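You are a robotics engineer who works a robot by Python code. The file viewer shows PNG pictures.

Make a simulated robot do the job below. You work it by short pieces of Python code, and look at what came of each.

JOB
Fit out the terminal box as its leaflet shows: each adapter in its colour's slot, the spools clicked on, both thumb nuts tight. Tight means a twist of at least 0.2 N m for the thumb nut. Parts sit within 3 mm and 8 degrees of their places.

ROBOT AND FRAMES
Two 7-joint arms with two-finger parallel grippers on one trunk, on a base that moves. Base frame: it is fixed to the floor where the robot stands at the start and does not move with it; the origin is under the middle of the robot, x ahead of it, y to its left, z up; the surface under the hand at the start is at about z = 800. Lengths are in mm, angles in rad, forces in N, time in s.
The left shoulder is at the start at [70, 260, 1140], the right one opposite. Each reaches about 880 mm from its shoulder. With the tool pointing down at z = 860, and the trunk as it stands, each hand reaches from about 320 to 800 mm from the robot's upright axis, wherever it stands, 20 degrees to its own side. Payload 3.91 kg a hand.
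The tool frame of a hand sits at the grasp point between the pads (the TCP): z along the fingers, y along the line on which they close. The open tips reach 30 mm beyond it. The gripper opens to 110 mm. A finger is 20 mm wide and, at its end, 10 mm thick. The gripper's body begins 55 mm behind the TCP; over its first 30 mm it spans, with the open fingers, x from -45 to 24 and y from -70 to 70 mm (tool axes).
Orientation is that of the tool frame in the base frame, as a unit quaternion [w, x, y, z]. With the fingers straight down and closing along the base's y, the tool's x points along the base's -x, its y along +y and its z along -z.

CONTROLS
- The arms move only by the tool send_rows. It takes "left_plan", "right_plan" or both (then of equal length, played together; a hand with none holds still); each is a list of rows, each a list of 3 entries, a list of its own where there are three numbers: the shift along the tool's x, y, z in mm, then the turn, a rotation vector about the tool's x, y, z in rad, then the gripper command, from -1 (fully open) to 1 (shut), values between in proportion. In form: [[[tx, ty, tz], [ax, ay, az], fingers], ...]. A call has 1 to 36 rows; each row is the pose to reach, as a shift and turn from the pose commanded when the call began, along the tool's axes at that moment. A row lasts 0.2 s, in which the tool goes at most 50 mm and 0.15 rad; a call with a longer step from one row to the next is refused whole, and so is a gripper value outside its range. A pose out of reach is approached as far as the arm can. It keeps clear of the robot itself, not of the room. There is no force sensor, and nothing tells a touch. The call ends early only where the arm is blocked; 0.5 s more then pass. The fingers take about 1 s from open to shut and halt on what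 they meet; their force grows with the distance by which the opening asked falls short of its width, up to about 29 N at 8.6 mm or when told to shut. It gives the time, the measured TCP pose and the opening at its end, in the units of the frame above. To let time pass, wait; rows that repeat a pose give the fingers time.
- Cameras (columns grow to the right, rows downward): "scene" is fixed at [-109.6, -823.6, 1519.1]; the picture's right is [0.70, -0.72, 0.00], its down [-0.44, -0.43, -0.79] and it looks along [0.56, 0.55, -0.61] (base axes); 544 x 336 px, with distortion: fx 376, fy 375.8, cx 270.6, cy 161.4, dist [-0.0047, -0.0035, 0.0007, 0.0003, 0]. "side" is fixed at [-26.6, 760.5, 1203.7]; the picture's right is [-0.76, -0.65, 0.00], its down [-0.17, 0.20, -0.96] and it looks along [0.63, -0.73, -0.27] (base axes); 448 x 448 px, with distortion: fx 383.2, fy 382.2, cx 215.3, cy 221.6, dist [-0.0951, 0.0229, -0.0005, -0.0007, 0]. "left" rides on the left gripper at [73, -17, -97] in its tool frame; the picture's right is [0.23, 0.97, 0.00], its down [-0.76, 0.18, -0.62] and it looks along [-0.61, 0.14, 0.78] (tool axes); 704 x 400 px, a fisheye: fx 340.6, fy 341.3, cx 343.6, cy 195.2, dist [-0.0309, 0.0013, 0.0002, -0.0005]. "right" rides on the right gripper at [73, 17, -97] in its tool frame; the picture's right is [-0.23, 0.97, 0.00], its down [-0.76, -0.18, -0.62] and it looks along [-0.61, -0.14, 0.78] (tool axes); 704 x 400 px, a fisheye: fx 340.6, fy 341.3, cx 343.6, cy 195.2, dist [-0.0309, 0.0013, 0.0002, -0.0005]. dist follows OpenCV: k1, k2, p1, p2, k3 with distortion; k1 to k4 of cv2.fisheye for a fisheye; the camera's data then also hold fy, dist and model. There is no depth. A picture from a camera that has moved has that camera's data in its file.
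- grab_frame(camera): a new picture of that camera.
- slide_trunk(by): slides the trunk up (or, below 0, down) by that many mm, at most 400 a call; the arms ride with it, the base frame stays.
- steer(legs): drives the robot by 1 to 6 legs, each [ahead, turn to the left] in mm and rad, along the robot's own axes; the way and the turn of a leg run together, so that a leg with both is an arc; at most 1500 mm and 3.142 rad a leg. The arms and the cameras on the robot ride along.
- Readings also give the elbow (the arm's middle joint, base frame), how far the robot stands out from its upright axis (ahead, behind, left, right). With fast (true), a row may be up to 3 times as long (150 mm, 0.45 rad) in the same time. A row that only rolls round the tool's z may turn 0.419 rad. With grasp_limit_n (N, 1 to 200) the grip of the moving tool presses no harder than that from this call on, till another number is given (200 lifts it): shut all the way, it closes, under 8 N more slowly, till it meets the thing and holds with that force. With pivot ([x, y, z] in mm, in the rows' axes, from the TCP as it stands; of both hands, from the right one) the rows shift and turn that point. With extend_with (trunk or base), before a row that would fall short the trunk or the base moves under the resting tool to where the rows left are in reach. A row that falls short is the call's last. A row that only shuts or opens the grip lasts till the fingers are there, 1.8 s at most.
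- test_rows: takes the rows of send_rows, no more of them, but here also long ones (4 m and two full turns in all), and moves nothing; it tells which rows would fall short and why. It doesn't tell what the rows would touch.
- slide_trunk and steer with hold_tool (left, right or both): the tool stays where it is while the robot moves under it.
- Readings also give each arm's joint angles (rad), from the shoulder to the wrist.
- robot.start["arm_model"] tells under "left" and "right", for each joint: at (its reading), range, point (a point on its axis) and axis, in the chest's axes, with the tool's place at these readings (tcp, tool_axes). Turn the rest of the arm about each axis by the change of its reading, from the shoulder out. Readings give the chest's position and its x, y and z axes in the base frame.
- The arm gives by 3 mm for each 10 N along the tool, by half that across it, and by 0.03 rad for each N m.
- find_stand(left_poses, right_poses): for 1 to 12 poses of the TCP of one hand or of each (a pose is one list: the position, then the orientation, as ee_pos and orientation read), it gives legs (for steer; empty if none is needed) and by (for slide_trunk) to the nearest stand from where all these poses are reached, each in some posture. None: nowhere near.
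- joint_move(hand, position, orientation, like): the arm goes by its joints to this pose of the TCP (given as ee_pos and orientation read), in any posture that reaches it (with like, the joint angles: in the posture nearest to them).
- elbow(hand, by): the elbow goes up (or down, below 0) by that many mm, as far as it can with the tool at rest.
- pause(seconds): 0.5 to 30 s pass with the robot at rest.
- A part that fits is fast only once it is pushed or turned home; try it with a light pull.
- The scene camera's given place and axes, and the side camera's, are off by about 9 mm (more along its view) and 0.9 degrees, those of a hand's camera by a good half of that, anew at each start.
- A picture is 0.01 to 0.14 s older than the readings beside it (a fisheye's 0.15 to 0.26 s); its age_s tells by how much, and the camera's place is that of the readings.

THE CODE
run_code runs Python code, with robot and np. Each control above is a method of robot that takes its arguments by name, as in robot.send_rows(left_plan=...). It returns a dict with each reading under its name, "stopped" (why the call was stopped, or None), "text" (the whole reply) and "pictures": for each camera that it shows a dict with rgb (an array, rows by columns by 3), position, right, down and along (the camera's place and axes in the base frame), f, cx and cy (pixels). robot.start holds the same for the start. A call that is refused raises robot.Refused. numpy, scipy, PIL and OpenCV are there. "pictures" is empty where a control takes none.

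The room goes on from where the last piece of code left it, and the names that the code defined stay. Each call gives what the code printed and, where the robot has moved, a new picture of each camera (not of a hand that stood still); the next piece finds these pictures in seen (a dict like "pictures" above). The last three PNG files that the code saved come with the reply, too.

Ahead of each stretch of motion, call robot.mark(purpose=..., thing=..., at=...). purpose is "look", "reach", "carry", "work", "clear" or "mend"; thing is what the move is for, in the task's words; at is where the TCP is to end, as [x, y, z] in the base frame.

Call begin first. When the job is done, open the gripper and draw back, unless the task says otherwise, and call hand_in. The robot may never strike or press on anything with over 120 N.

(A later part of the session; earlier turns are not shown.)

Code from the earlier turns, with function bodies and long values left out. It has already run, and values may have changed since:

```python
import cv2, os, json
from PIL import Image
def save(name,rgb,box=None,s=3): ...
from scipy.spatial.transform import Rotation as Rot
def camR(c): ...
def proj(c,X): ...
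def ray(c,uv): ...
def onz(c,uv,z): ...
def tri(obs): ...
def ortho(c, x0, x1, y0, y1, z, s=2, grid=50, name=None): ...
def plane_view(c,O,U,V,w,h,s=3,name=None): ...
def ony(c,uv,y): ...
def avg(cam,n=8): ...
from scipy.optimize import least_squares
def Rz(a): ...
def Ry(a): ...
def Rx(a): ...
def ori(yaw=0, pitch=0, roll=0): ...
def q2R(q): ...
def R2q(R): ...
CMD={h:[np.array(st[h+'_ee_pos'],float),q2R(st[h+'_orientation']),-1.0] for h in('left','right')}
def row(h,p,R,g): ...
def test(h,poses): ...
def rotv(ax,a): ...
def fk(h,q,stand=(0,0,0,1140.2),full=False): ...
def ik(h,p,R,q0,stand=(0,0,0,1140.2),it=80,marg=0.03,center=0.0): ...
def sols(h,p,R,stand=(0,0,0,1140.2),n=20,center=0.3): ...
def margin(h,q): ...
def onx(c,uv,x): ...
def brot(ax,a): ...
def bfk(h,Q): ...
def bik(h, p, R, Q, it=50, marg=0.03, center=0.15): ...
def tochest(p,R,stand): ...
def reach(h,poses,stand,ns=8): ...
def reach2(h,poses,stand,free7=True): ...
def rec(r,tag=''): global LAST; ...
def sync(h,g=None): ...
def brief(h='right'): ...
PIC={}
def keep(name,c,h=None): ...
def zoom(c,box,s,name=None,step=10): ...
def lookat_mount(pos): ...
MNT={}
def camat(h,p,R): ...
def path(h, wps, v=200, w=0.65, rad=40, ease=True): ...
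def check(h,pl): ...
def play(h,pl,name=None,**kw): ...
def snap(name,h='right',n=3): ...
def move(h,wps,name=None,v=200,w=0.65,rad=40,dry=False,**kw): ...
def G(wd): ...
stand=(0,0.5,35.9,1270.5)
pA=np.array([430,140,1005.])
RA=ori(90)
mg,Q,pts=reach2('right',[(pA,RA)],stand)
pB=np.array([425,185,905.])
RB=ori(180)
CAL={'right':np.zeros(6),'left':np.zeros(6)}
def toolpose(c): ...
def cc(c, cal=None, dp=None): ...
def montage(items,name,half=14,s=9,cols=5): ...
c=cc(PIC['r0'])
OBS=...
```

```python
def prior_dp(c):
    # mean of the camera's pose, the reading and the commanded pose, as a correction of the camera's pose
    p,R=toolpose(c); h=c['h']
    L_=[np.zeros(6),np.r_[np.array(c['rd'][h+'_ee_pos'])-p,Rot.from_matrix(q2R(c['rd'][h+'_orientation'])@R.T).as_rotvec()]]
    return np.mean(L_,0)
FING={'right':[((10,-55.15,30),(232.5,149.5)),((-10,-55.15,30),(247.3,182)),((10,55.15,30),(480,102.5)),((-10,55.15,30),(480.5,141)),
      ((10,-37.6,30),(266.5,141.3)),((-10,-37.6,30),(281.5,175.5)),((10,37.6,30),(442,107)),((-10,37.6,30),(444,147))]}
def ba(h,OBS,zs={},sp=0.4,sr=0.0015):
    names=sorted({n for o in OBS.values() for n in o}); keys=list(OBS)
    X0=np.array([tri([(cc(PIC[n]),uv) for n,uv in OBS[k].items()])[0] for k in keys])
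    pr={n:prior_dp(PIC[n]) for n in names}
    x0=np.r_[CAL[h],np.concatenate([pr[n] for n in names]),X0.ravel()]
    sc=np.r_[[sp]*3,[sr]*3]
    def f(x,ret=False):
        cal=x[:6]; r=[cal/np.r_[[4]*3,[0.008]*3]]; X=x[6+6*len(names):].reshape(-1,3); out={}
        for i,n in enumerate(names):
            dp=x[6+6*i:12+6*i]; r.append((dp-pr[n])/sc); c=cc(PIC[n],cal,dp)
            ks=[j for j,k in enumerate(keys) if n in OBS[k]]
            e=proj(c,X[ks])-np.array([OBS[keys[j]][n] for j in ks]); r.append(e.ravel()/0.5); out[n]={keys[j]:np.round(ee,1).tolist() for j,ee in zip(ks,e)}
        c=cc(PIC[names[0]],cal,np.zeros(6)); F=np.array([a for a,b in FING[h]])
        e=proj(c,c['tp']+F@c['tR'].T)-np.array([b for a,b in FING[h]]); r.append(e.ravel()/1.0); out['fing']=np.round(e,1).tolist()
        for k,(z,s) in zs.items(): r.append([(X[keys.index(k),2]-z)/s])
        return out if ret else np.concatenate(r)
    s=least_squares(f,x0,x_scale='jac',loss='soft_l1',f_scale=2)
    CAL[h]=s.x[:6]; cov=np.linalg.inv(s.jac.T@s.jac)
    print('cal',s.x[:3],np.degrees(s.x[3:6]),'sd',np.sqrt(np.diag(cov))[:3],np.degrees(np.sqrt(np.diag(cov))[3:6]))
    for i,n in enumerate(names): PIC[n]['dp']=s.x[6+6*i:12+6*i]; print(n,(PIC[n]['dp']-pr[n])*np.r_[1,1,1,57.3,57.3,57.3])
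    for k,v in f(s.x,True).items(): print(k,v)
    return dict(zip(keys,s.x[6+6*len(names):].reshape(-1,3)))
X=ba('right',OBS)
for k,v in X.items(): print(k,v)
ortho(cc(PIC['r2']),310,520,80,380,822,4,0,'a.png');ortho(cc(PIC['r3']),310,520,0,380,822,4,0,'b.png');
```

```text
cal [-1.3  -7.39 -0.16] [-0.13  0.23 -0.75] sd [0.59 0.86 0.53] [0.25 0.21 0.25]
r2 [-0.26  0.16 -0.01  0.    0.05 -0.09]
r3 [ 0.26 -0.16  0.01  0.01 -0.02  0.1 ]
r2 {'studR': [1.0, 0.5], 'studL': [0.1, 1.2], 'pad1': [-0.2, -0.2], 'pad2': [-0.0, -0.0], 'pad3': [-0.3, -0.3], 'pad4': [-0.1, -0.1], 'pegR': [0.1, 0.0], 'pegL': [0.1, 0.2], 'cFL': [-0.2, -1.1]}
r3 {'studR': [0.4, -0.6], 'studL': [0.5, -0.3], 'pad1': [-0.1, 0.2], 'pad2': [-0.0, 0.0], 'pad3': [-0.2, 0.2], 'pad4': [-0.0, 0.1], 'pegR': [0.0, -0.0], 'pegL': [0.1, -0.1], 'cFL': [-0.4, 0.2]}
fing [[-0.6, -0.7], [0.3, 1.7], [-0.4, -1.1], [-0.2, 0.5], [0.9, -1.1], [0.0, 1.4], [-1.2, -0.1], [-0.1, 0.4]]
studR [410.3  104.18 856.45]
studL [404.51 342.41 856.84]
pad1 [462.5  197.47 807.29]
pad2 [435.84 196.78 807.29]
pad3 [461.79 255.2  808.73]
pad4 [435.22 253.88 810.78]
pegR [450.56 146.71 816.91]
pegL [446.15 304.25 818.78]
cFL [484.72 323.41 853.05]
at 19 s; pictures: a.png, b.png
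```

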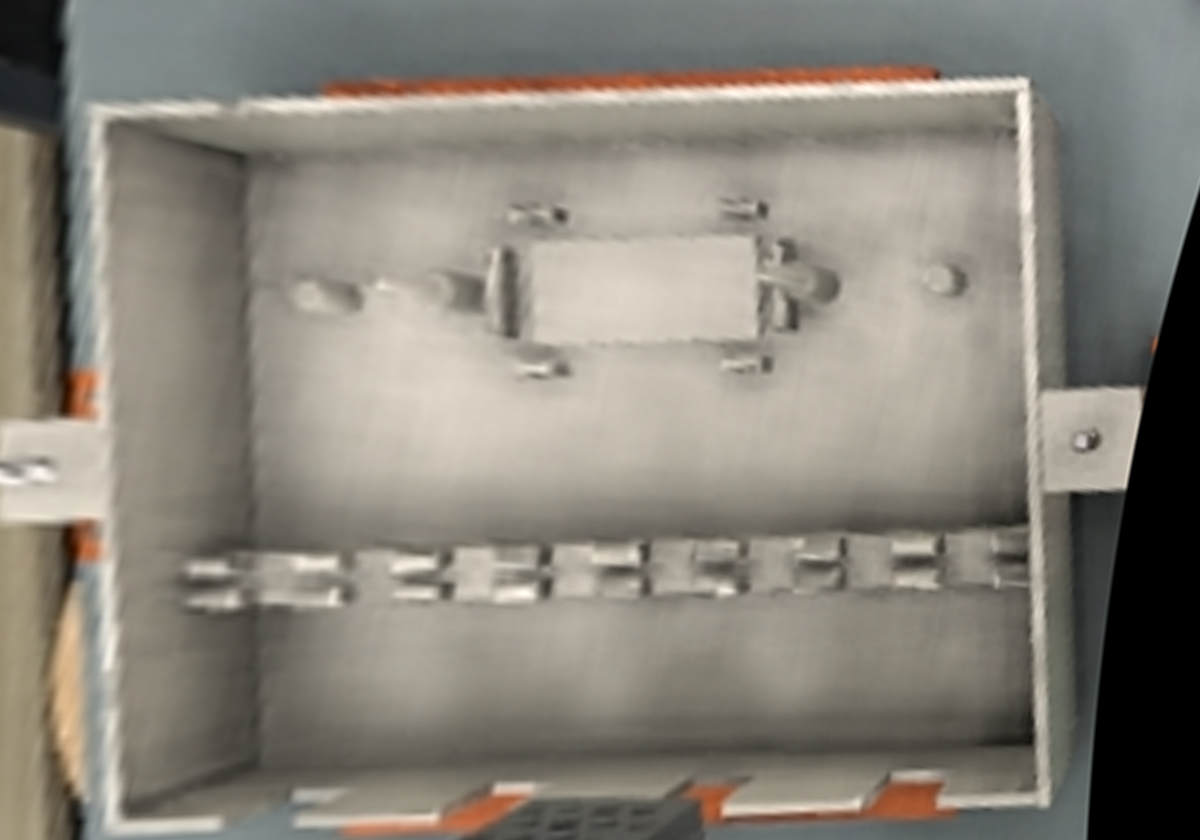

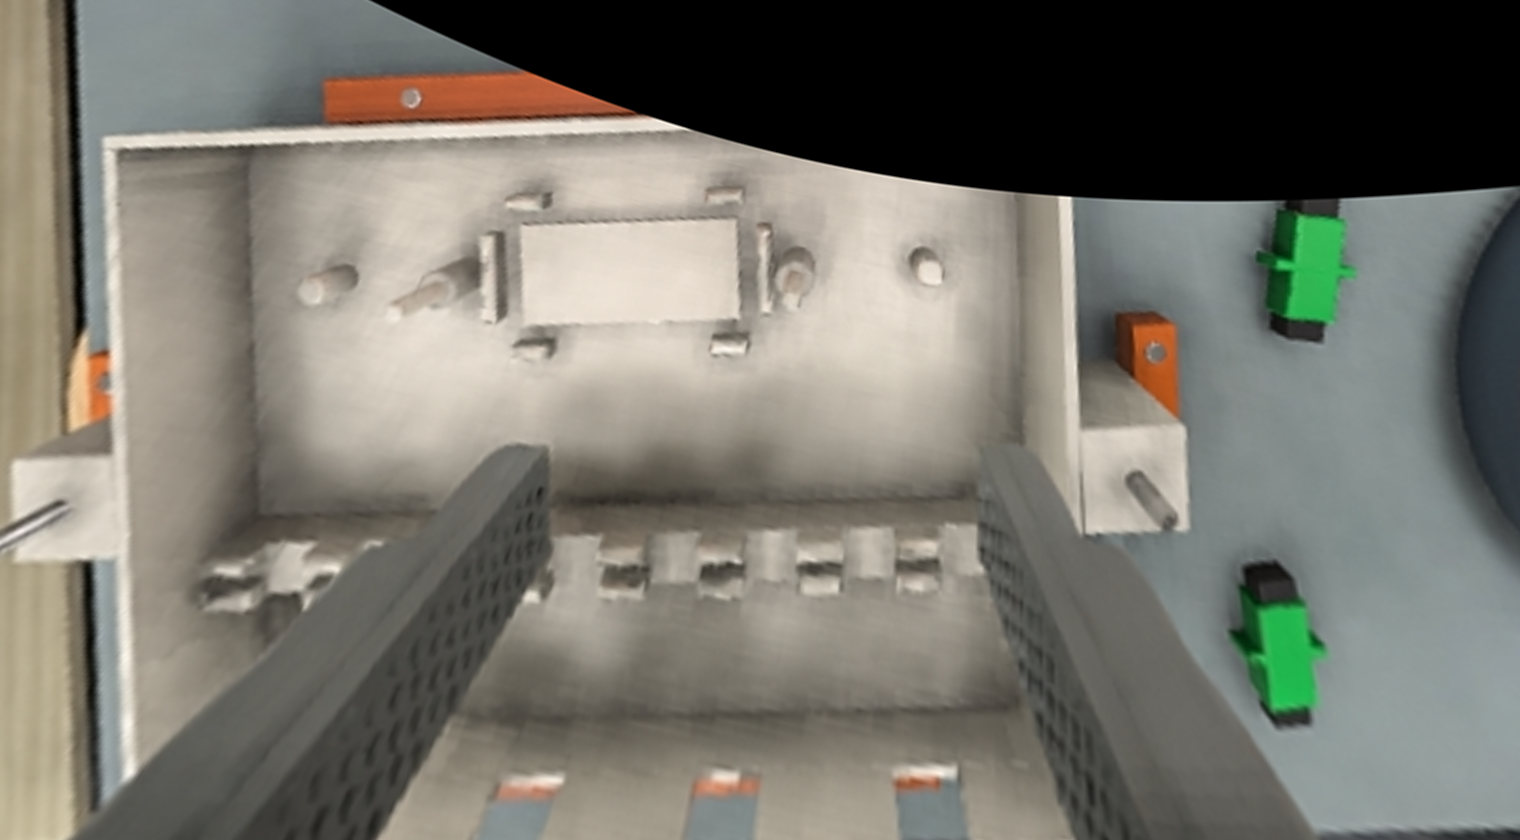

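```python
from scipy.ndimage import map_coordinates, gaussian_filter1d
_E=[]
for ax in range(3):
    o=[i for i in range(3) if i!=ax]
    for a in(0,1):
        for b in(0,1):
            A=[0,0,0];B=[0,0,0];A[o[0]]=B[o[0]]=a;A[o[1]]=B[o[1]]=b;B[ax]=1;_E.append((A,B))
_EA=np.array([a for a,b in _E]);_EB=np.array([b for a,b in _E])
def cub_edges(C):
    C=np.asarray(C,float); lo=C[:,0::2]; hi=C[:,1::2]
    return (lo[:,None]+_EA[None]*(hi-lo)[:,None]).reshape(-1,3),(lo[:,None]+_EB[None]*(hi-lo)[:,None]).reshape(-1,3)
def hit(o,X,C,shr=0.12):
    C=np.asarray(C,float); lo=C[:,0::2]+shr; hi=C[:,1::2]-shr; d=X-o; d=np.where(np.abs(d)<1e-9,1e-9,d)
    t1=(lo[None]-o)/d[:,None]; t2=(hi[None]-o)/d[:,None]
    tn=np.minimum(t1,t2).max(2); tf=np.maximum(t1,t2).min(2)
    return ((tn<tf)&(tn<1)&(tf>0)).any(1)
def grip_cubs(w,m=1.0):
    C=[[-45,25,-80,80,-95,-53.5]]
    for s in(1,-1):
        for a,b,z0,z1 in((w/2-m,w/2+10+m,-60,30+m),(w/2-m,w/2+17+m,-60,3),(w/2,w/2+24,-60,-45)):
            C.append([-10-m,10+m,min(s*a,s*b),max(s*a,s*b),z0,z1])
    return C
def circ(cx,cy,z,r,n=24):
    a=np.arange(n+1)/n*2*np.pi; r=r*(1+(np.pi/n)**2/3); P_=np.c_[cx+r*np.cos(a),cy+r*np.sin(a),np.full(n+1,z)]; return P_[:-1],P_[1:]
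class Obj:
    # model(p)-> dict(R,t,cubs,[extra=(A,B)],[occ=cubs that only hide]) ; frame 'tool' if it rides with the hand
    def __init__(s,model,views,frame='world'): s.model=model; s.views=views; s.frame=frame
    def geo(s,p,c):
        m=s.model(p); R,t=m['R'],np.asarray(m['t'],float)
        if s.frame=='tool': R,t=c['tR']@R,c['tR']@t+c['tp']
        A,B=cub_edges(m['cubs']) if len(m['cubs']) else (np.zeros((0,3)),np.zeros((0,3)))
        ex=list(m.get('extra',[]))
        o=R.T@(c['position']-t)
        for (cx,cy,z0,z1,r) in m.get('cyl',[]):
            d=o[:2]-[cx,cy]; D_=np.linalg.norm(d); d/=D_; n=np.array([-d[1],d[0]]); k=min(r/D_,0.99)
            for sg in(1,-1):
                q=np.array([cx,cy])+r*(d*k+sg*n*np.sqrt(1-k*k)); ex.append((np.array([[*q,z0]]),np.array([[*q,z1]])))
            ex.append(circ(cx,cy,z1,r)); ex.append(circ(cx,cy,z0,r))
        for a,b in ex: A=np.vstack([A,a]);B=np.vstack([B,b])
        return R,t,A,B,m
def hitcyl(o,X,cyl,shr=0.25):
    out=np.zeros(len(X),bool); d=X-o
    for cx,cy,z0,z1,r in cyl:
        f=o[:2]-[cx,cy]; a=(d[:,:2]**2).sum(1)+1e-12; b=d[:,:2]@f; q=b*b-a*(f@f-(r-shr)**2); s=np.sqrt(np.maximum(q,0))
        dz=np.where(np.abs(d[:,2])<1e-9,1e-9,d[:,2]); u1=(z0+shr*.4-o[2])/dz; u2=(z1-shr*.4-o[2])/dz
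        tn=np.maximum((-b-s)/a,np.minimum(u1,u2)); tf=np.minimum((-b+s)/a,np.maximum(u1,u2))
        out|=(q>0)&(tn<tf)&(tn<1)&(tf>0)
    return out
def samples(ob,p,c,objs,name,step=3.0,usegrip=True):
    R,t,A,B,m=ob.geo(p,c); la=np.linalg.norm(proj(c,A@R.T+t)-proj(c,B@R.T+t),axis=1); la=np.minimum(la,900)
    I=[];T=[]
    for i,l in enumerate(la):
        if l<1.2: continue
        n=max(1,int(l/step)); I+= [i]*n; T+=list((np.arange(n)+.5)/n)
    I=np.array(I);T=np.array(T); X=(A[I]+(B[I]-A[I])*T[:,None])@R.T+t
    uv=proj(c,X); H,W=c['rgb'].shape[:2]
    ok=(uv[:,0]>3)&(uv[:,0]<W-4)&(uv[:,1]>3)&(uv[:,1]<H-4)
    if c['model']=='fisheye': ok&=np.hypot(uv[:,0]-352,uv[:,1]-200)<345
    if 'use' in m: ok&=m['use']((X-t)@R,(B-A)[I])
    for o2 in objs:
        if name not in o2.views: continue
        R2,t2,_,_,m2=o2.geo(p,c); C=list(m2['cubs'])+list(m2.get('occ',[])); o=R2.T@(c['position']-t2); X2=(X-t2)@R2
        if len(C): ok&=~hit(o,X2,C)
        if 'cyl' in m2: ok&=~hitcyl(o,X2,m2['cyl'])
    if usegrip and c.get('h') and not m.get('nogrip'):
        ok&=~hit(c['tR'].T@(c['position']-c['tp']),(X-c['tp'])@c['tR'],grip_cubs(c['rd'][c['h']+'_width']))
    return I[ok],T[ok]
def findedge(c,uv,tg,rg,thr=3.0):
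    n=np.c_[-tg[:,1],tg[:,0]]; s=np.arange(-rg-1,rg+1.01,0.25)
    im=c.setdefault('f32',c['rgb'].astype(np.float32)); prof=0
    for a in(-1,0,1):
        q=(uv[:,None]+tg[:,None]*a+n[:,None]*s[None,:,None]).astype(np.float32)
        prof=prof+cv2.remap(im,q[...,0],q[...,1],cv2.INTER_CUBIC)/3
    g=np.sqrt((gaussian_filter1d(prof,1.6,axis=1,order=1)**2).mean(2))*4
    pk=(g[:,1:-1]>=g[:,:-2])&(g[:,1:-1]>g[:,2:]); sc=np.where(pk,np.sqrt(g[:,1:-1])*np.exp(-0.5*(s[1:-1]/(rg*0.7))**2),0)
    j=sc.argmax(1)+1; i=np.arange(len(uv)); a,b,d=g[i,j-1],g[i,j],g[i,j+1]
    off=s[j]+0.25*0.5*(a-d)/np.minimum(a-2*b+d,-1e-9)
    ok=(sc.max(1)>0)&(b>thr)&(np.abs(off)<rg)
    return uv+n*off[:,None],n,np.where(ok,np.clip(b/12,0,1),0)
def efit(objs,p,free,prior={},fitcal=False,fitdp=False,ranges=(4,2.5,1.5,1.2),sp=0.4,sr=0.0015,step=3.0,verbose=True,wt=0.6):
    p=dict(p); names=sorted({n for o in objs for n in o.views}); hn=[n for n in names if PIC[n].get('h')]
    h=PIC[hn[0]]['h'] if hn else None
    dn=(hn if fitdp is True else list(fitdp or []))
    pr={n:prior_dp(PIC[n]) for n in hn}
    for n in hn: PIC[n].setdefault('dp',pr[n])
    x=np.r_[[p[k] for k in free],CAL[h] if fitcal else [],np.concatenate([PIC[n]['dp'] for n in dn]) if dn else []]
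    nf=len(free); sc=np.r_[[sp]*3,[sr]*3]
    def unpack(x):
        q=dict(p); q.update(zip(free,x[:nf])); k=nf; cal=None
        if fitcal: cal=x[k:k+6]; k+=6
        dps={n:x[k+6*i:k+6*i+6] for i,n in enumerate(dn)}
        return q,cal,dps,{n:cc(PIC[n],cal if PIC[n].get('h')==h else None,dps.get(n)) for n in names}
    for rg in ranges:
        q,cal,dps,cs=unpack(x); M=[]
        for ob in objs:
            for n in ob.views:
                if getattr(ob,'passive',False): continue
                c=cs[n]; I,T=samples(ob,q,c,objs,n,step)
                if len(I)==0: continue
                R,t,A,B,m=ob.geo(q,c); X=(A[I]+(B[I]-A[I])*T[:,None])@R.T+t; d=(B-A)[I]@R.T; d/=np.linalg.norm(d,axis=1,keepdims=True)
                uv=proj(c,X); tg=proj(c,X+d*0.2)-uv; tg/=np.linalg.norm(tg,axis=1,keepdims=True)
                PIC[n].setdefault('f32',PIC[n]['rgb'].astype(np.float32))
                e,nn,w=findedge(PIC[n],uv,tg,rg); k=w>0
                M.append((ob,n,I[k],T[k],e[k],nn[k],w[k]*m.get('w',1)))
        def res(x,raw=False):
            q,cal,dps,cs=unpack(x); r=[]
            for ob,n,I,T,e,nn,w in M:
                R,t,A,B,m=ob.geo(q,cs[n]); d=((proj(cs[n],(A[I]+(B[I]-A[I])*T[:,None])@R.T+t)-e)*nn).sum(1)
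                s0=0.25*rg+0.1
                r.append(d if raw else np.sign(d)*np.sqrt(np.log1p((d/s0)**2))*s0*w/wt)
            if raw: return r
            r.append(np.array([(q[k]-prior[k][0])/prior[k][1] if k in prior else (q[k]-p[k])/5 for k in free]))
            if fitcal: r.append(cal/np.r_[[5]*3,[0.01]*3])
            for n in dn: r.append((dps[n]-pr[n])/sc)
            return np.concatenate(r)
        s=least_squares(res,x,x_scale='jac',max_nfev=12); x=s.x
    q,cal,dps,cs=unpack(x)
    if fitcal: CAL[h]=cal.copy()
    for n in dn: PIC[n]['dp']=dps[n].copy()
    sd=np.sqrt(np.diag(np.linalg.pinv(s.jac.T@s.jac)))
    if verbose:
        print(' '.join('%s=%.2f(%.2f)'%(k,q[k],e) for k,e in zip(free,sd)))
        if fitcal: print('cal',cal[:3],np.degrees(cal[3:]),'sd',sd[nf:nf+3],np.degrees(sd[nf+3:nf+6]))
        for n in dn: print(n,'dp-prior',(dps[n]-pr[n])*np.r_[1,1,1,57.3,57.3,57.3])
        print('fit',[(m[1],len(d),round(float(np.median(np.abs(d))),2)) for m,d in zip(M,res(x,True)) if len(d)])
    return q
def draw(name,objs,p,box=None,s=4,file=None,boost=True,step=1.5):
    c=cc(PIC[name]); pts=[]
    for ob in objs:
        if name not in ob.views: continue
        I,T=samples(ob,p,c,objs,name,step)
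        R,t,A,B,m=ob.geo(p,c)
        if len(I): pts.append(proj(c,(A[I]+(B[I]-A[I])*T[:,None])@R.T+t))
    if box is None:
        a=np.vstack(pts); H,W=c['rgb'].shape[:2]; box=(max(0,int(a[:,0].min())-15),max(0,int(a[:,1].min())-15),min(W,int(a[:,0].max())+15),min(H,int(a[:,1].max())+15))
    im=zoom(c,box,s)
    for k,a in enumerate(pts):
        for u,v in a: cv2.circle(im,(int(round(((u-box[0]+.5)*s-.5)*4)),int(round(((v-box[1]+.5)*s-.5)*4))),4,[(255,0,0),(0,200,255),(255,255,0),(255,0,255)][k%4],-1,cv2.LINE_AA,2)
    if file: Image.fromarray(im).save(file)
    return im
def box_model(p):
    hu,hv,tw,zt,zf=p['hu'],p['hv'],p['tw'],p['zt'],p['zf']; z0=p['z0']
    C=[[hu-tw,hu,-hv,hv,z0,zt],[-hu,hu,hv-tw,hv,z0,zt],[-hu,hu,-hv,-hv+tw,z0,zt]]
    nv=[(k-1.5)*p['np'] for k in range(4)]; e=[-hv]+[v+s*p['nw']/2 for v in nv for s in(-1,1)]+[hv]
    for i in range(5): C.append([-hu,-hu+tw,e[2*i],e[2*i+1],p['nz'],zt])
    C.append([-hu,-hu+tw,-hv,hv,z0,p['nz']])
    C+=[[-p['eu'],p['eu'],hv,p['ev'],z0,p['ez']],[-p['eu'],p['eu'],-p['ev'],-hv,z0,p['ez']]]
    ur,wr=p['ur'],p['wr']
    C.append([ur-wr,ur+wr,-hv+tw,hv-tw,zf,p['zr']])
    for k in range(9):
        v=(k-4)*p['pit']
        for s in(1,-1): C.append([min(ur+s*p['g'],ur+s*wr),max(ur+s*p['g'],ur+s*wr),v-p['lp'],v+p['lp'],p['zr'],p['zp']])
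    C.append([p['us']-p['pu'],p['us']+p['pu'],-p['pv'],p['pv'],zf,p['pz']])
    cyl=[(0,s*p['sv'],p['ez'],p['sz'],p['sr']) for s in(1,-1)]+[(p['us'],s*p['gv'],zf,p['gz'],p['gr']) for s in(1,-1)]+[(p['us'],s*p['tv'],zf,p['tz1'],p['tr1']) for s in(1,-1)]+[(p['us'],s*p['tv'],p['tz1'],p['tz2'],p['tr2']) for s in(1,-1)]
    a=hu-tw;b=hv-tw; F=np.array([[a,b,zf],[a,-b,zf],[-a,-b,zf],[-a,b,zf]])
    def use(X,d): return ~((np.abs(X[:,0]+hu-tw/2)<tw)&(np.abs(X[:,2]-p['nz'])<0.01)&(np.min(np.abs(X[:,1:2]-np.array(nv)),1)>p['nw']/2))&(X[:,2]>z0+1.5)
    return dict(R=Rz(p['byaw']),t=[p['bx'],p['by'],0],cubs=C,cyl=cyl,extra=[(F,np.roll(F,1,0))],occ=[[-hu,hu,-hv,hv,z0-20,zf]],use=use)
PB=dict(bx=407.4,by=223.5,byaw=1.4,hu=82.5,hv=108,tw=2.5,zt=843,zf=803,z0=800,np=43,nw=14,nz=829,eu=11,ev=130,ez=843,ur=-28,wr=6.5,zr=815,pit=24,g=2,lp=5.3,zp=822,us=41,pu=13.5,pv=29,pz=806,sv=119,sz=857,sr=2,gv=79,gz=818,gr=4,tv=44,tz1=822,tr1=4.5,tz2=840,tr2=2.2)
BOX=Obj(box_model,['r2','r3'])
draw('r2',[BOX],PB,(250,0,500,260),5,'a.png');draw('r3',[BOX],PB,(80,0,540,270),3,'b.png');
```

```text
at 19 s; pictures: a.png, b.png
```

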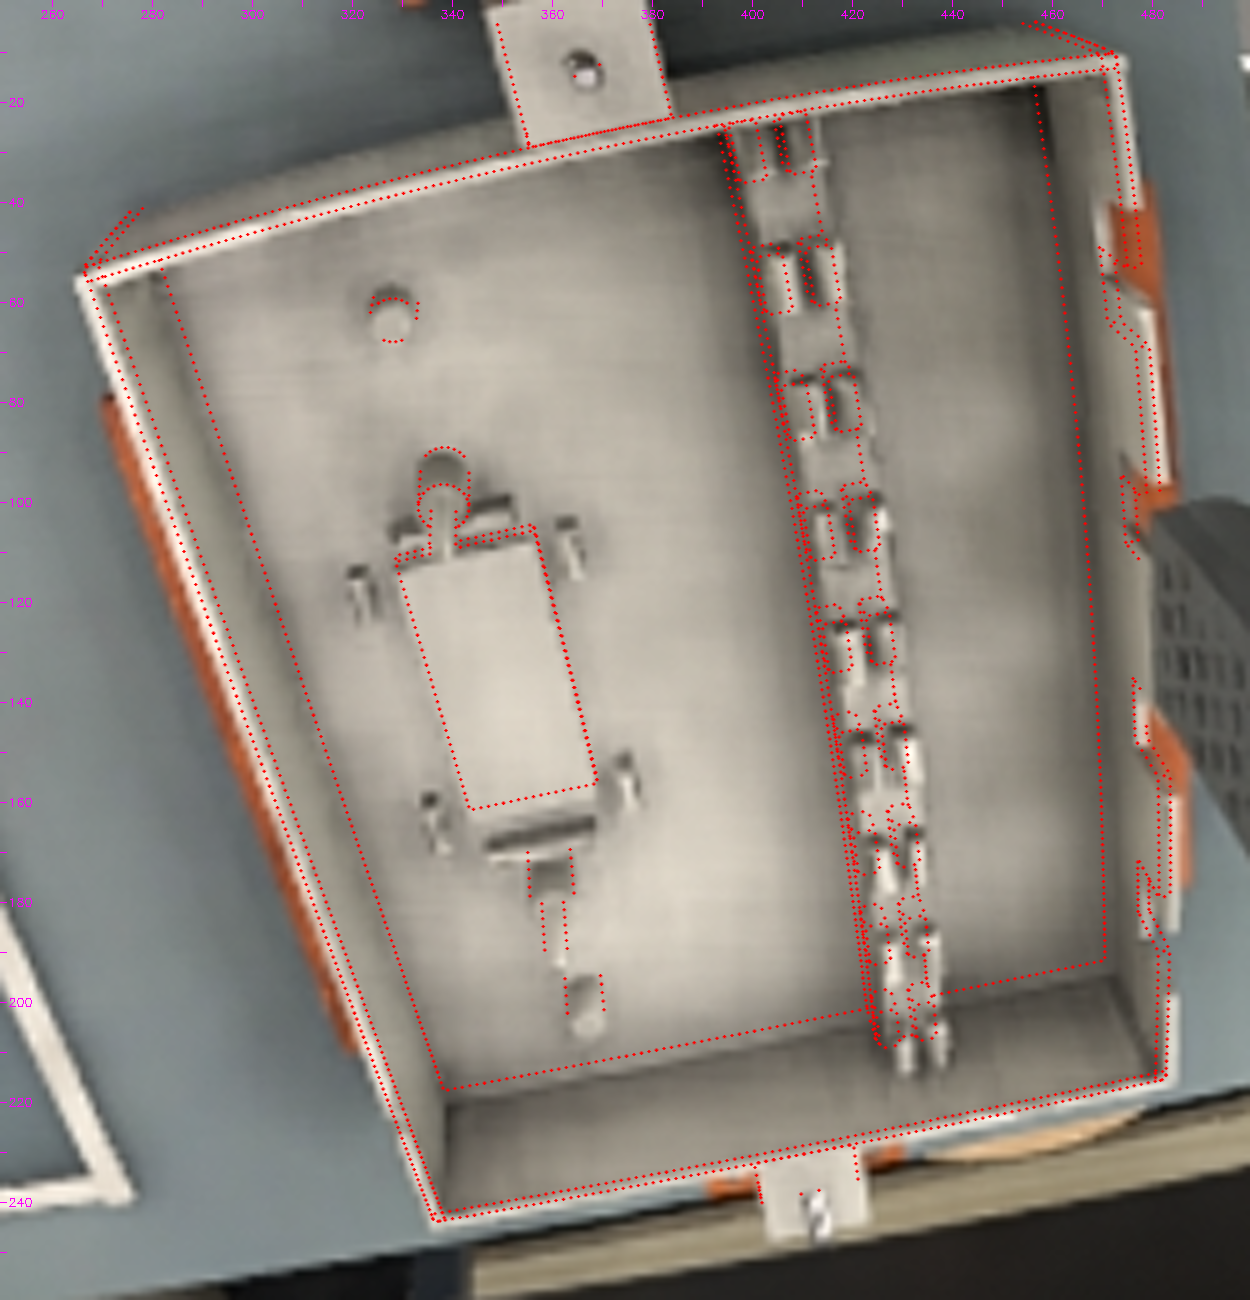

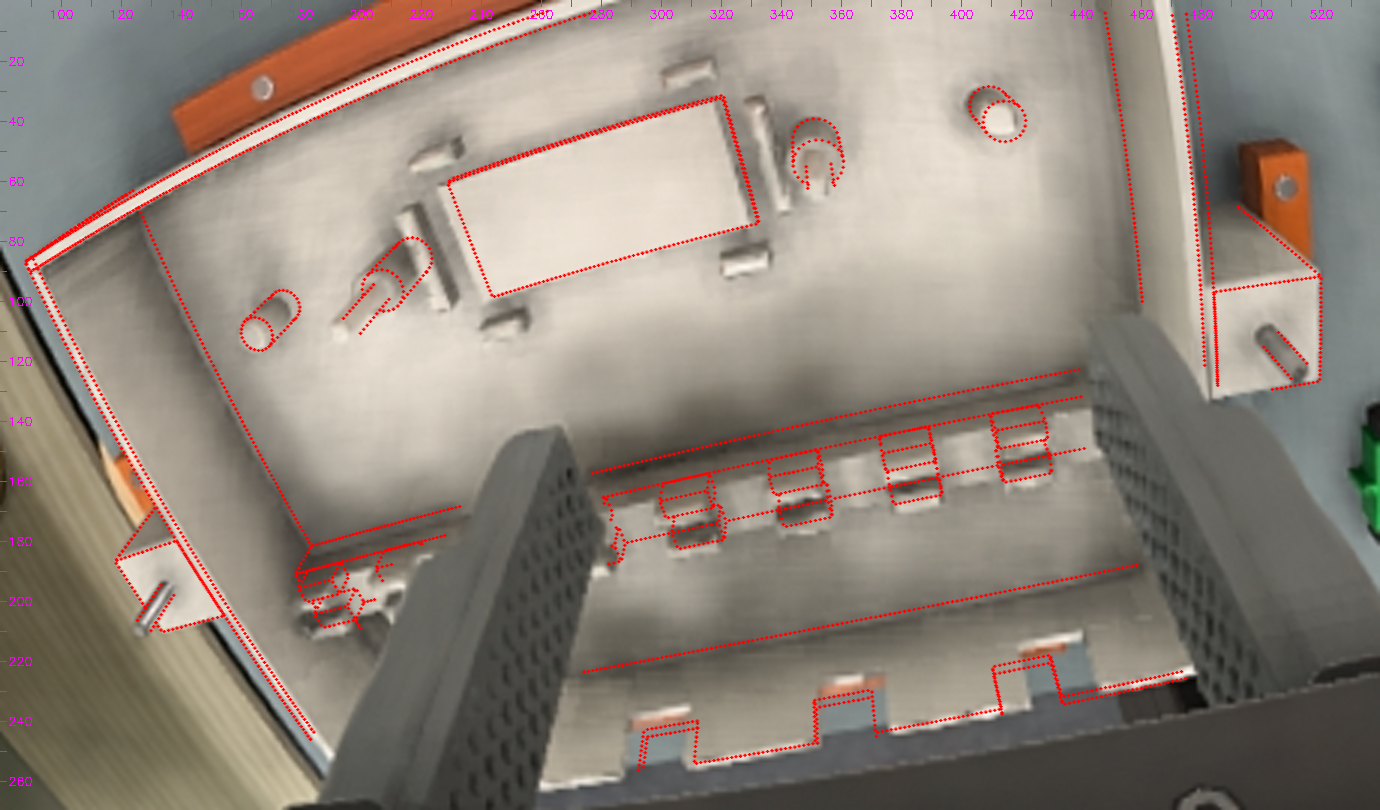

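```python
class Fing(Obj):
    def __init__(s,views): s.views=views; s.frame='tool'
    def geo(s,p,c):
        w=c['rd'][c['h']+'_width']/2+p['fo']; fx=p['fx']; fz=p['fz']; A=[];B=[]
        for y in(w,-w): A+=[[-fx+2,y,fz],[-fx,y,fz-2]]; B+=[[fx-2,y,fz],[-fx,y,-20]]
        return c['tR'],c['tp'],np.array(A),np.array(B),dict(cubs=[],nogrip=True,w=0.6)
PB.update(np=47.5,nw=15,nz=826,ur=-29,hu=84,hv=108.5,eu=12,by=224.5,fo=0,fx=10,fz=30,pz=807,zr=816,zp=823)
FI=Fing(['r0','r1','r2','r3'])
free=[k for k in PB if k not in('z0',)]
pri={'fo':(0,0.3),'fx':(10,0.3),'fz':(30,0.3)}
PB=efit([BOX,FI],PB,free,pri,fitcal=True,fitdp=['r2','r3'],ranges=(5,4,3,2,1.5,1.2))
draw('r2',[BOX,FI],PB,(230,0,510,260),5,'a.png');draw('r3',[BOX,FI],PB,(80,0,540,270),3,'b.png');draw('r3',[BOX,FI],PB,(270,120,460,200),8,'c.png',step=1);
```

```text
bx=407.50(0.40) by=226.30(0.45) byaw=1.31(0.14) hu=85.26(0.32) hv=110.33(0.42) tw=2.90(0.04) zt=841.93(0.81) zf=803.92(0.92) np=50.18(0.22) nw=16.69(0.24) nz=824.70(0.87) eu=11.87(0.08) ev=134.35(0.53) ez=841.56(0.82) ur=-30.07(0.13) wr=6.51(0.05) zr=817.66(0.89) pit=25.09(0.10) g=1.95(0.06) lp=5.73(0.07) zp=823.73(0.87) us=42.18(0.17) pu=13.69(0.07) pv=29.81(0.14) pz=807.00(0.93) sv=122.58(0.49) sz=856.98(5.00) sr=2.43(0.09) gv=80.83(0.34) gz=817.85(0.93) gr=3.34(0.08) tv=46.22(0.19) tz1=821.06(0.91) tr1=4.92(0.06) tz2=840.29(0.99) tr2=2.18(0.08) fo=1.03(0.18) fx=9.68(0.27) fz=30.01(0.30)
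cal [ 0.02 -5.31 -2.83] [ 0.34  0.19 -0.27] sd [0.39 0.32 0.56] [0.07 0.07 0.12]
r2 dp-prior [-0.91  0.35 -0.5   0.01  0.14  0.02]
r3 dp-prior [ 0.91 -0.36  0.51  0.1  -0.03  0.01]
fit [('r2', 1149, 0.25), ('r3', 1316, 0.21), ('r0', 71, 0.13), ('r1', 71, 0.13), ('r2', 71, 0.15), ('r3', 63, 0.29)]
at 19 s; pictures: a.png, b.png, c.png
```

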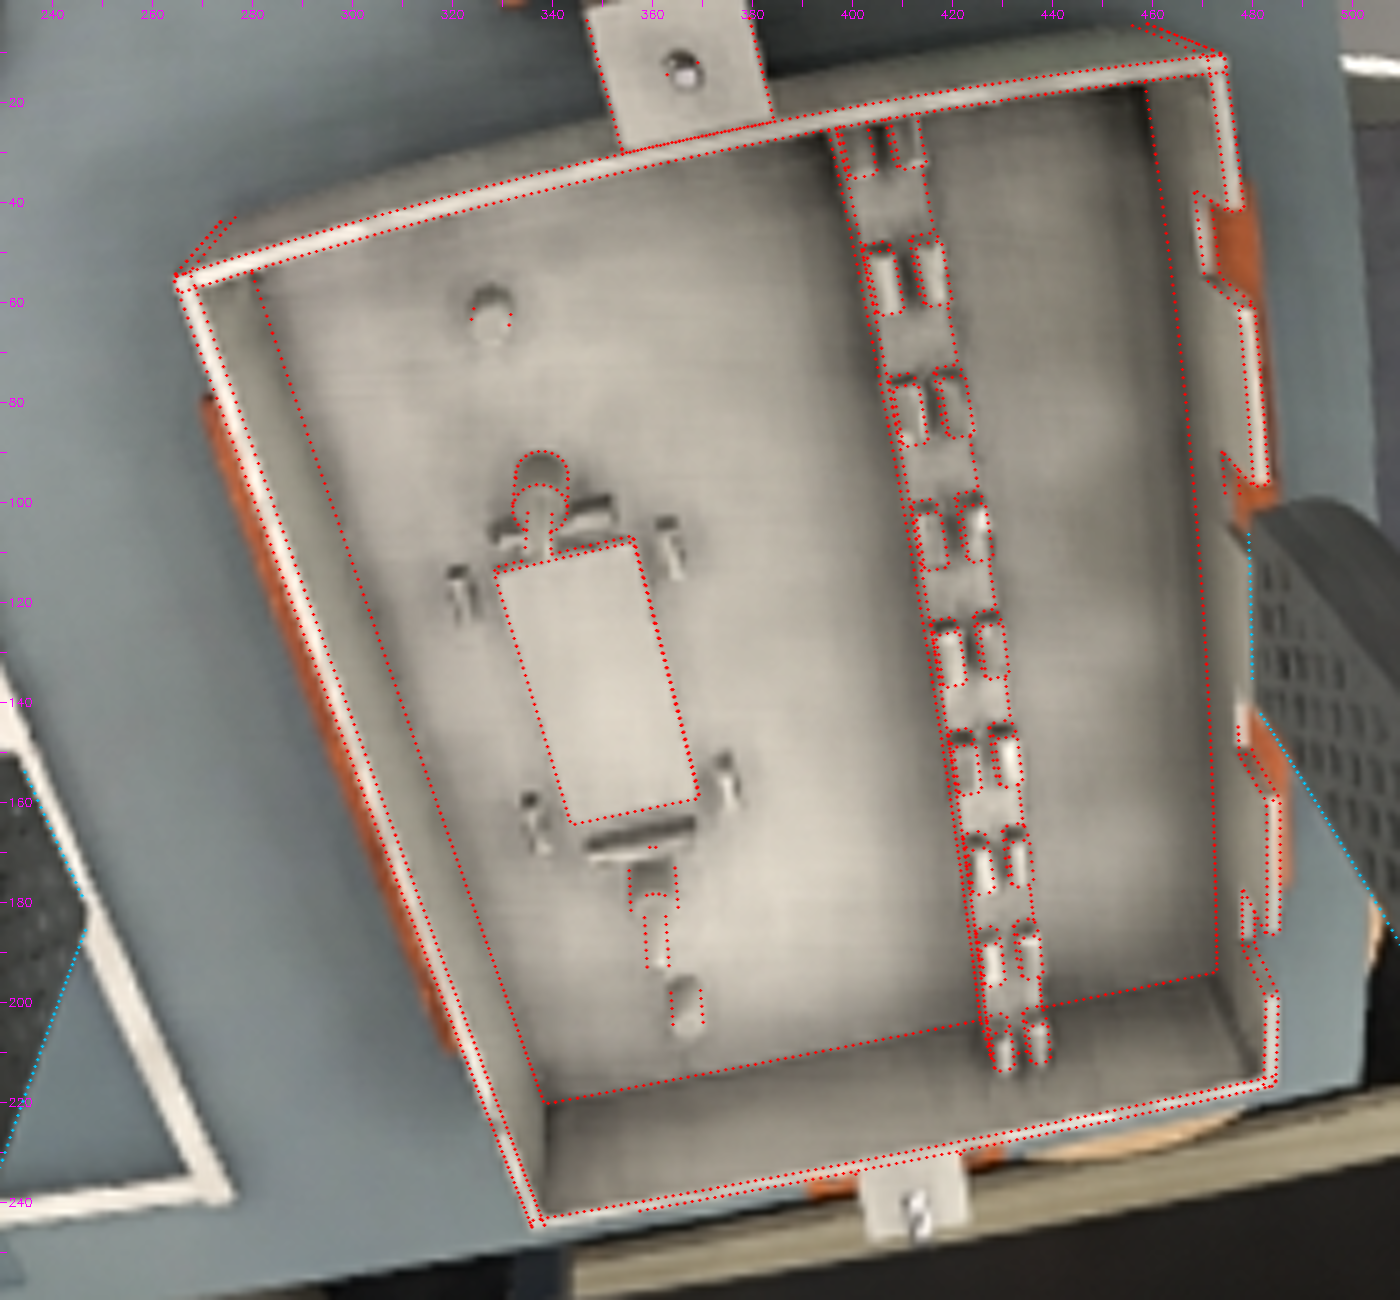

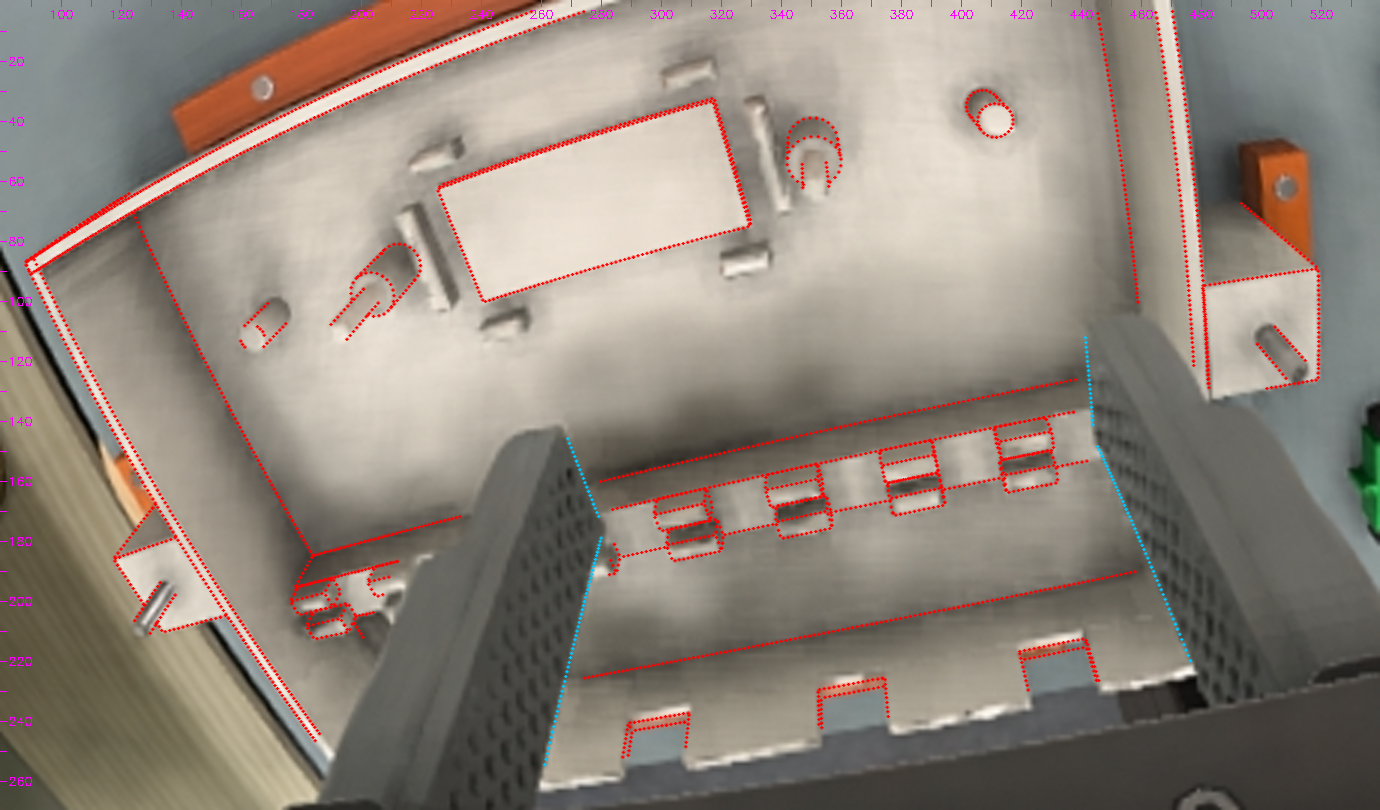

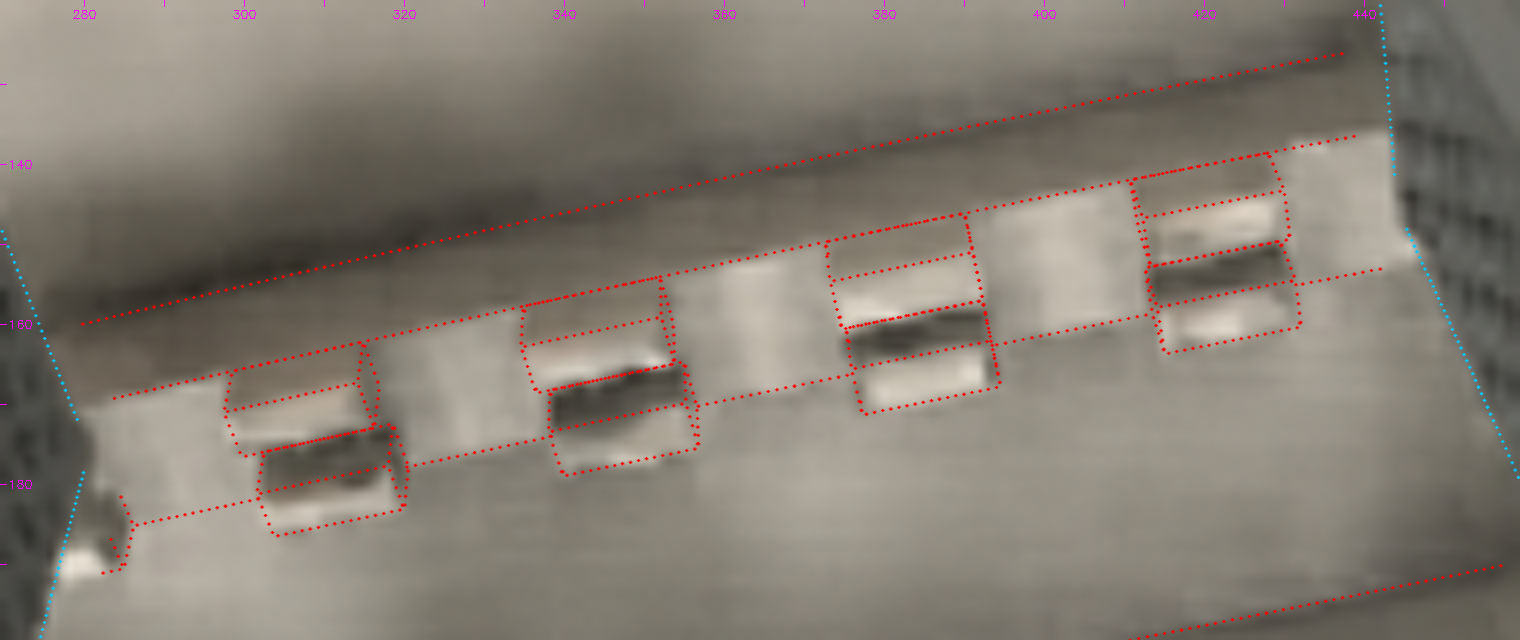

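```python
PB.update(hu=85,hv=110,pit=25,np=50,ur=-30,us=42,tv=46,sv=122,ev=134,eu=12,sz=857)
free=[k for k in PB if k not in('z0','hu','hv','pit','np','sz')]
PB=efit([BOX,FI],PB,free,pri,fitcal=True,fitdp=['r2','r3'],ranges=(2,1.5,1.2))
def ad_cubs(p):
    a,b,hh=p['al']/2,p['aw']/2,p['ah']; ft=p['aft']/2; fw=p['afw']/2; cl=p['aL']/2; cw=p['acw']/2; z1=(hh-p['ach'])/2; z2=hh-z1; f1=(hh-p['afh'])/2; f2=hh-f1
    return [[-a,a,-b,b,0,hh],[-ft,ft,b,fw,f1,f2],[-ft,ft,-fw,-b,f1,f2],[a,cl,-cw,cw,z1,z2],[-cl,-a,-cw,cw,z1,z2]]
def ad_model(n):
    return lambda p: dict(R=Rz(p[n+'a']),t=[p[n+'x'],p[n+'y'],p['z0']],cubs=ad_cubs(p))
PB.update(z0=800.8,al=27,aw=13,ah=10,aft=3,afw=22,aL=40,acw=9,ach=7,afh=10,g1x=457,g1y=52,g1a=-2,g2x=355,g2y=55,g2a=7)
A1=Obj(ad_model('g1'),['r3']);A2=Obj(ad_model('g2'),['r3'])
im=draw('r3',[A1,A2],PB,(510,0,600,200),7,'a.png')
ortho(cc(PIC['r3']),325,480,20,90,811,8,10,'b.png');
```

```text
bx=407.61(0.38) by=226.11(0.33) byaw=1.30(0.14) tw=2.90(0.04) zt=842.36(0.59) zf=804.49(0.60) nw=16.65(0.23) nz=825.16(0.61) eu=11.83(0.07) ev=133.90(0.14) ez=842.06(0.60) ur=-29.97(0.06) wr=6.50(0.04) zr=818.18(0.61) g=1.94(0.06) lp=5.70(0.07) zp=824.23(0.60) us=42.04(0.06) pu=13.65(0.05) pv=29.72(0.07) pz=807.53(0.62) sv=122.21(0.15) sr=2.42(0.09) gv=80.41(0.11) gz=818.66(0.66) gr=3.44(0.07) tv=46.03(0.07) tz1=821.51(0.64) tr1=4.91(0.05) tz2=840.27(5.00) tr2=2.46(0.13) fo=0.96(0.17) fx=9.74(0.26) fz=30.03(0.30)
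cal [-0.16 -5.26 -2.62] [ 0.36  0.18 -0.25] sd [0.33 0.33 0.53] [0.07 0.07 0.12]
r2 dp-prior [-0.9   0.44 -0.65  0.01  0.14  0.02]
r3 dp-prior [ 0.9  -0.44  0.62  0.1  -0.03  0.01]
fit [('r2', 1153, 0.25), ('r3', 1300, 0.21), ('r0', 71, 0.14), ('r1', 70, 0.12), ('r2', 71, 0.16), ('r3', 63, 0.35)]
at 19 s; pictures: a.png, b.png
```

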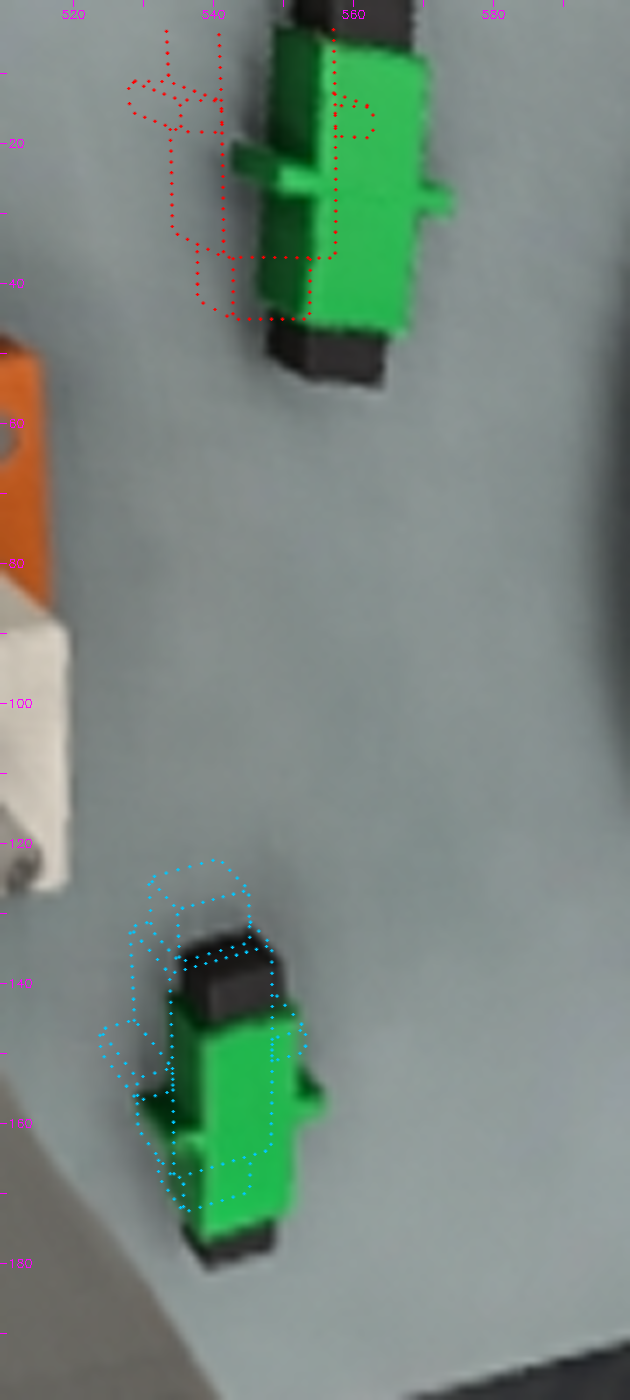

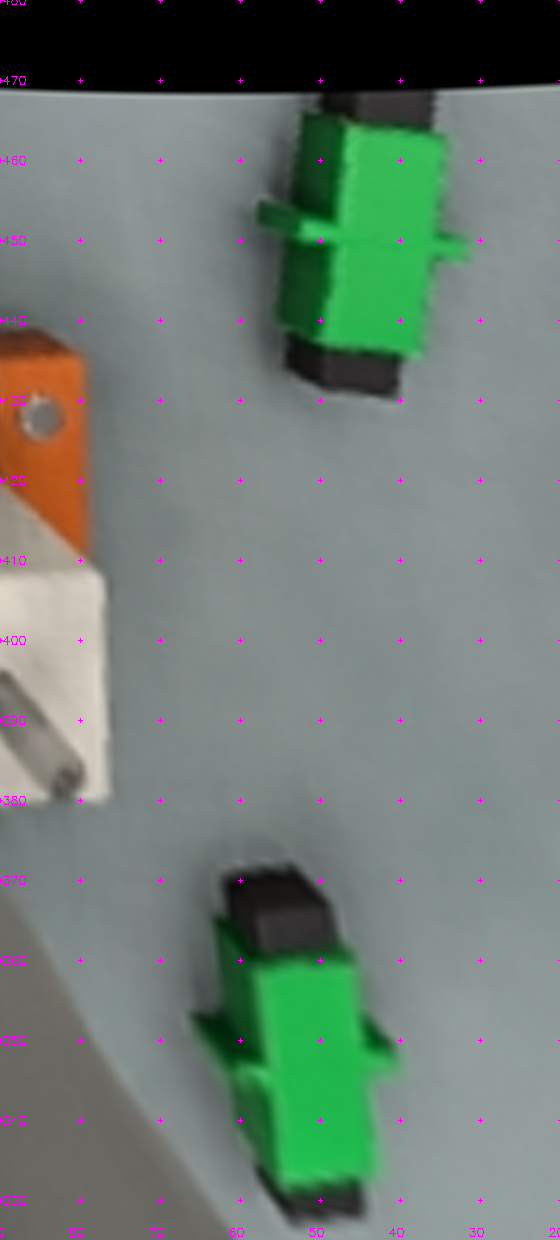

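```python
PB.update(z0=801.4,g1x=450.5,g1y=42.5,g1a=-6,g2x=346,g2y=50.5,g2a=6,aL=43,al=28)
ADK=['al','aw','ah','aft','afw','aL','acw','ach','afh']
PB=efit([A1,A2],PB,['g1x','g1y','g1a','g2x','g2y','g2a']+ADK,ranges=(4,3,2,1.5))
draw('r3',[A1,A2],PB,(510,0,600,200),6,'a.png')
p=np.array([PB['g1x'],PB['g1y'],868]); R=ori(90+PB['g1a'])
robot.mark(purpose='reach',thing='green adapter',at=[p[0],p[1],833])
move('right',[((440,100,915),ori(125),G(66)),(p,R,G(60))],'r4')
```

```text
g1x=449.94(0.11) g1y=41.87(0.15) g1a=-7.33(0.42) g2x=345.93(0.20) g2y=50.35(0.16) g2a=6.36(0.50) al=27.70(0.22) aw=12.56(0.18) ah=9.52(0.26) aft=2.72(0.29) afw=21.22(0.43) aL=39.49(0.33) acw=9.68(0.29) ach=7.68(0.38) afh=8.70(0.61)
fit [('r3', 84, 0.17), ('r3', 80, 0.21)]
right t 22.2 stop None p [450.7  41.7 867.8] dp [ 0.76 -0.17 -0.2 ] drot(deg) [0.01 0.16 0.03] w 60.3 q [1.581, 0.531, -2.204, 2.135, -1.012, -0.309, 2.264] elb [582.6, -108.7, 1256.2] chest [-0.5, -0.2, 1272.5]
at 22 s; pictures: scene, right, side, a.png
```

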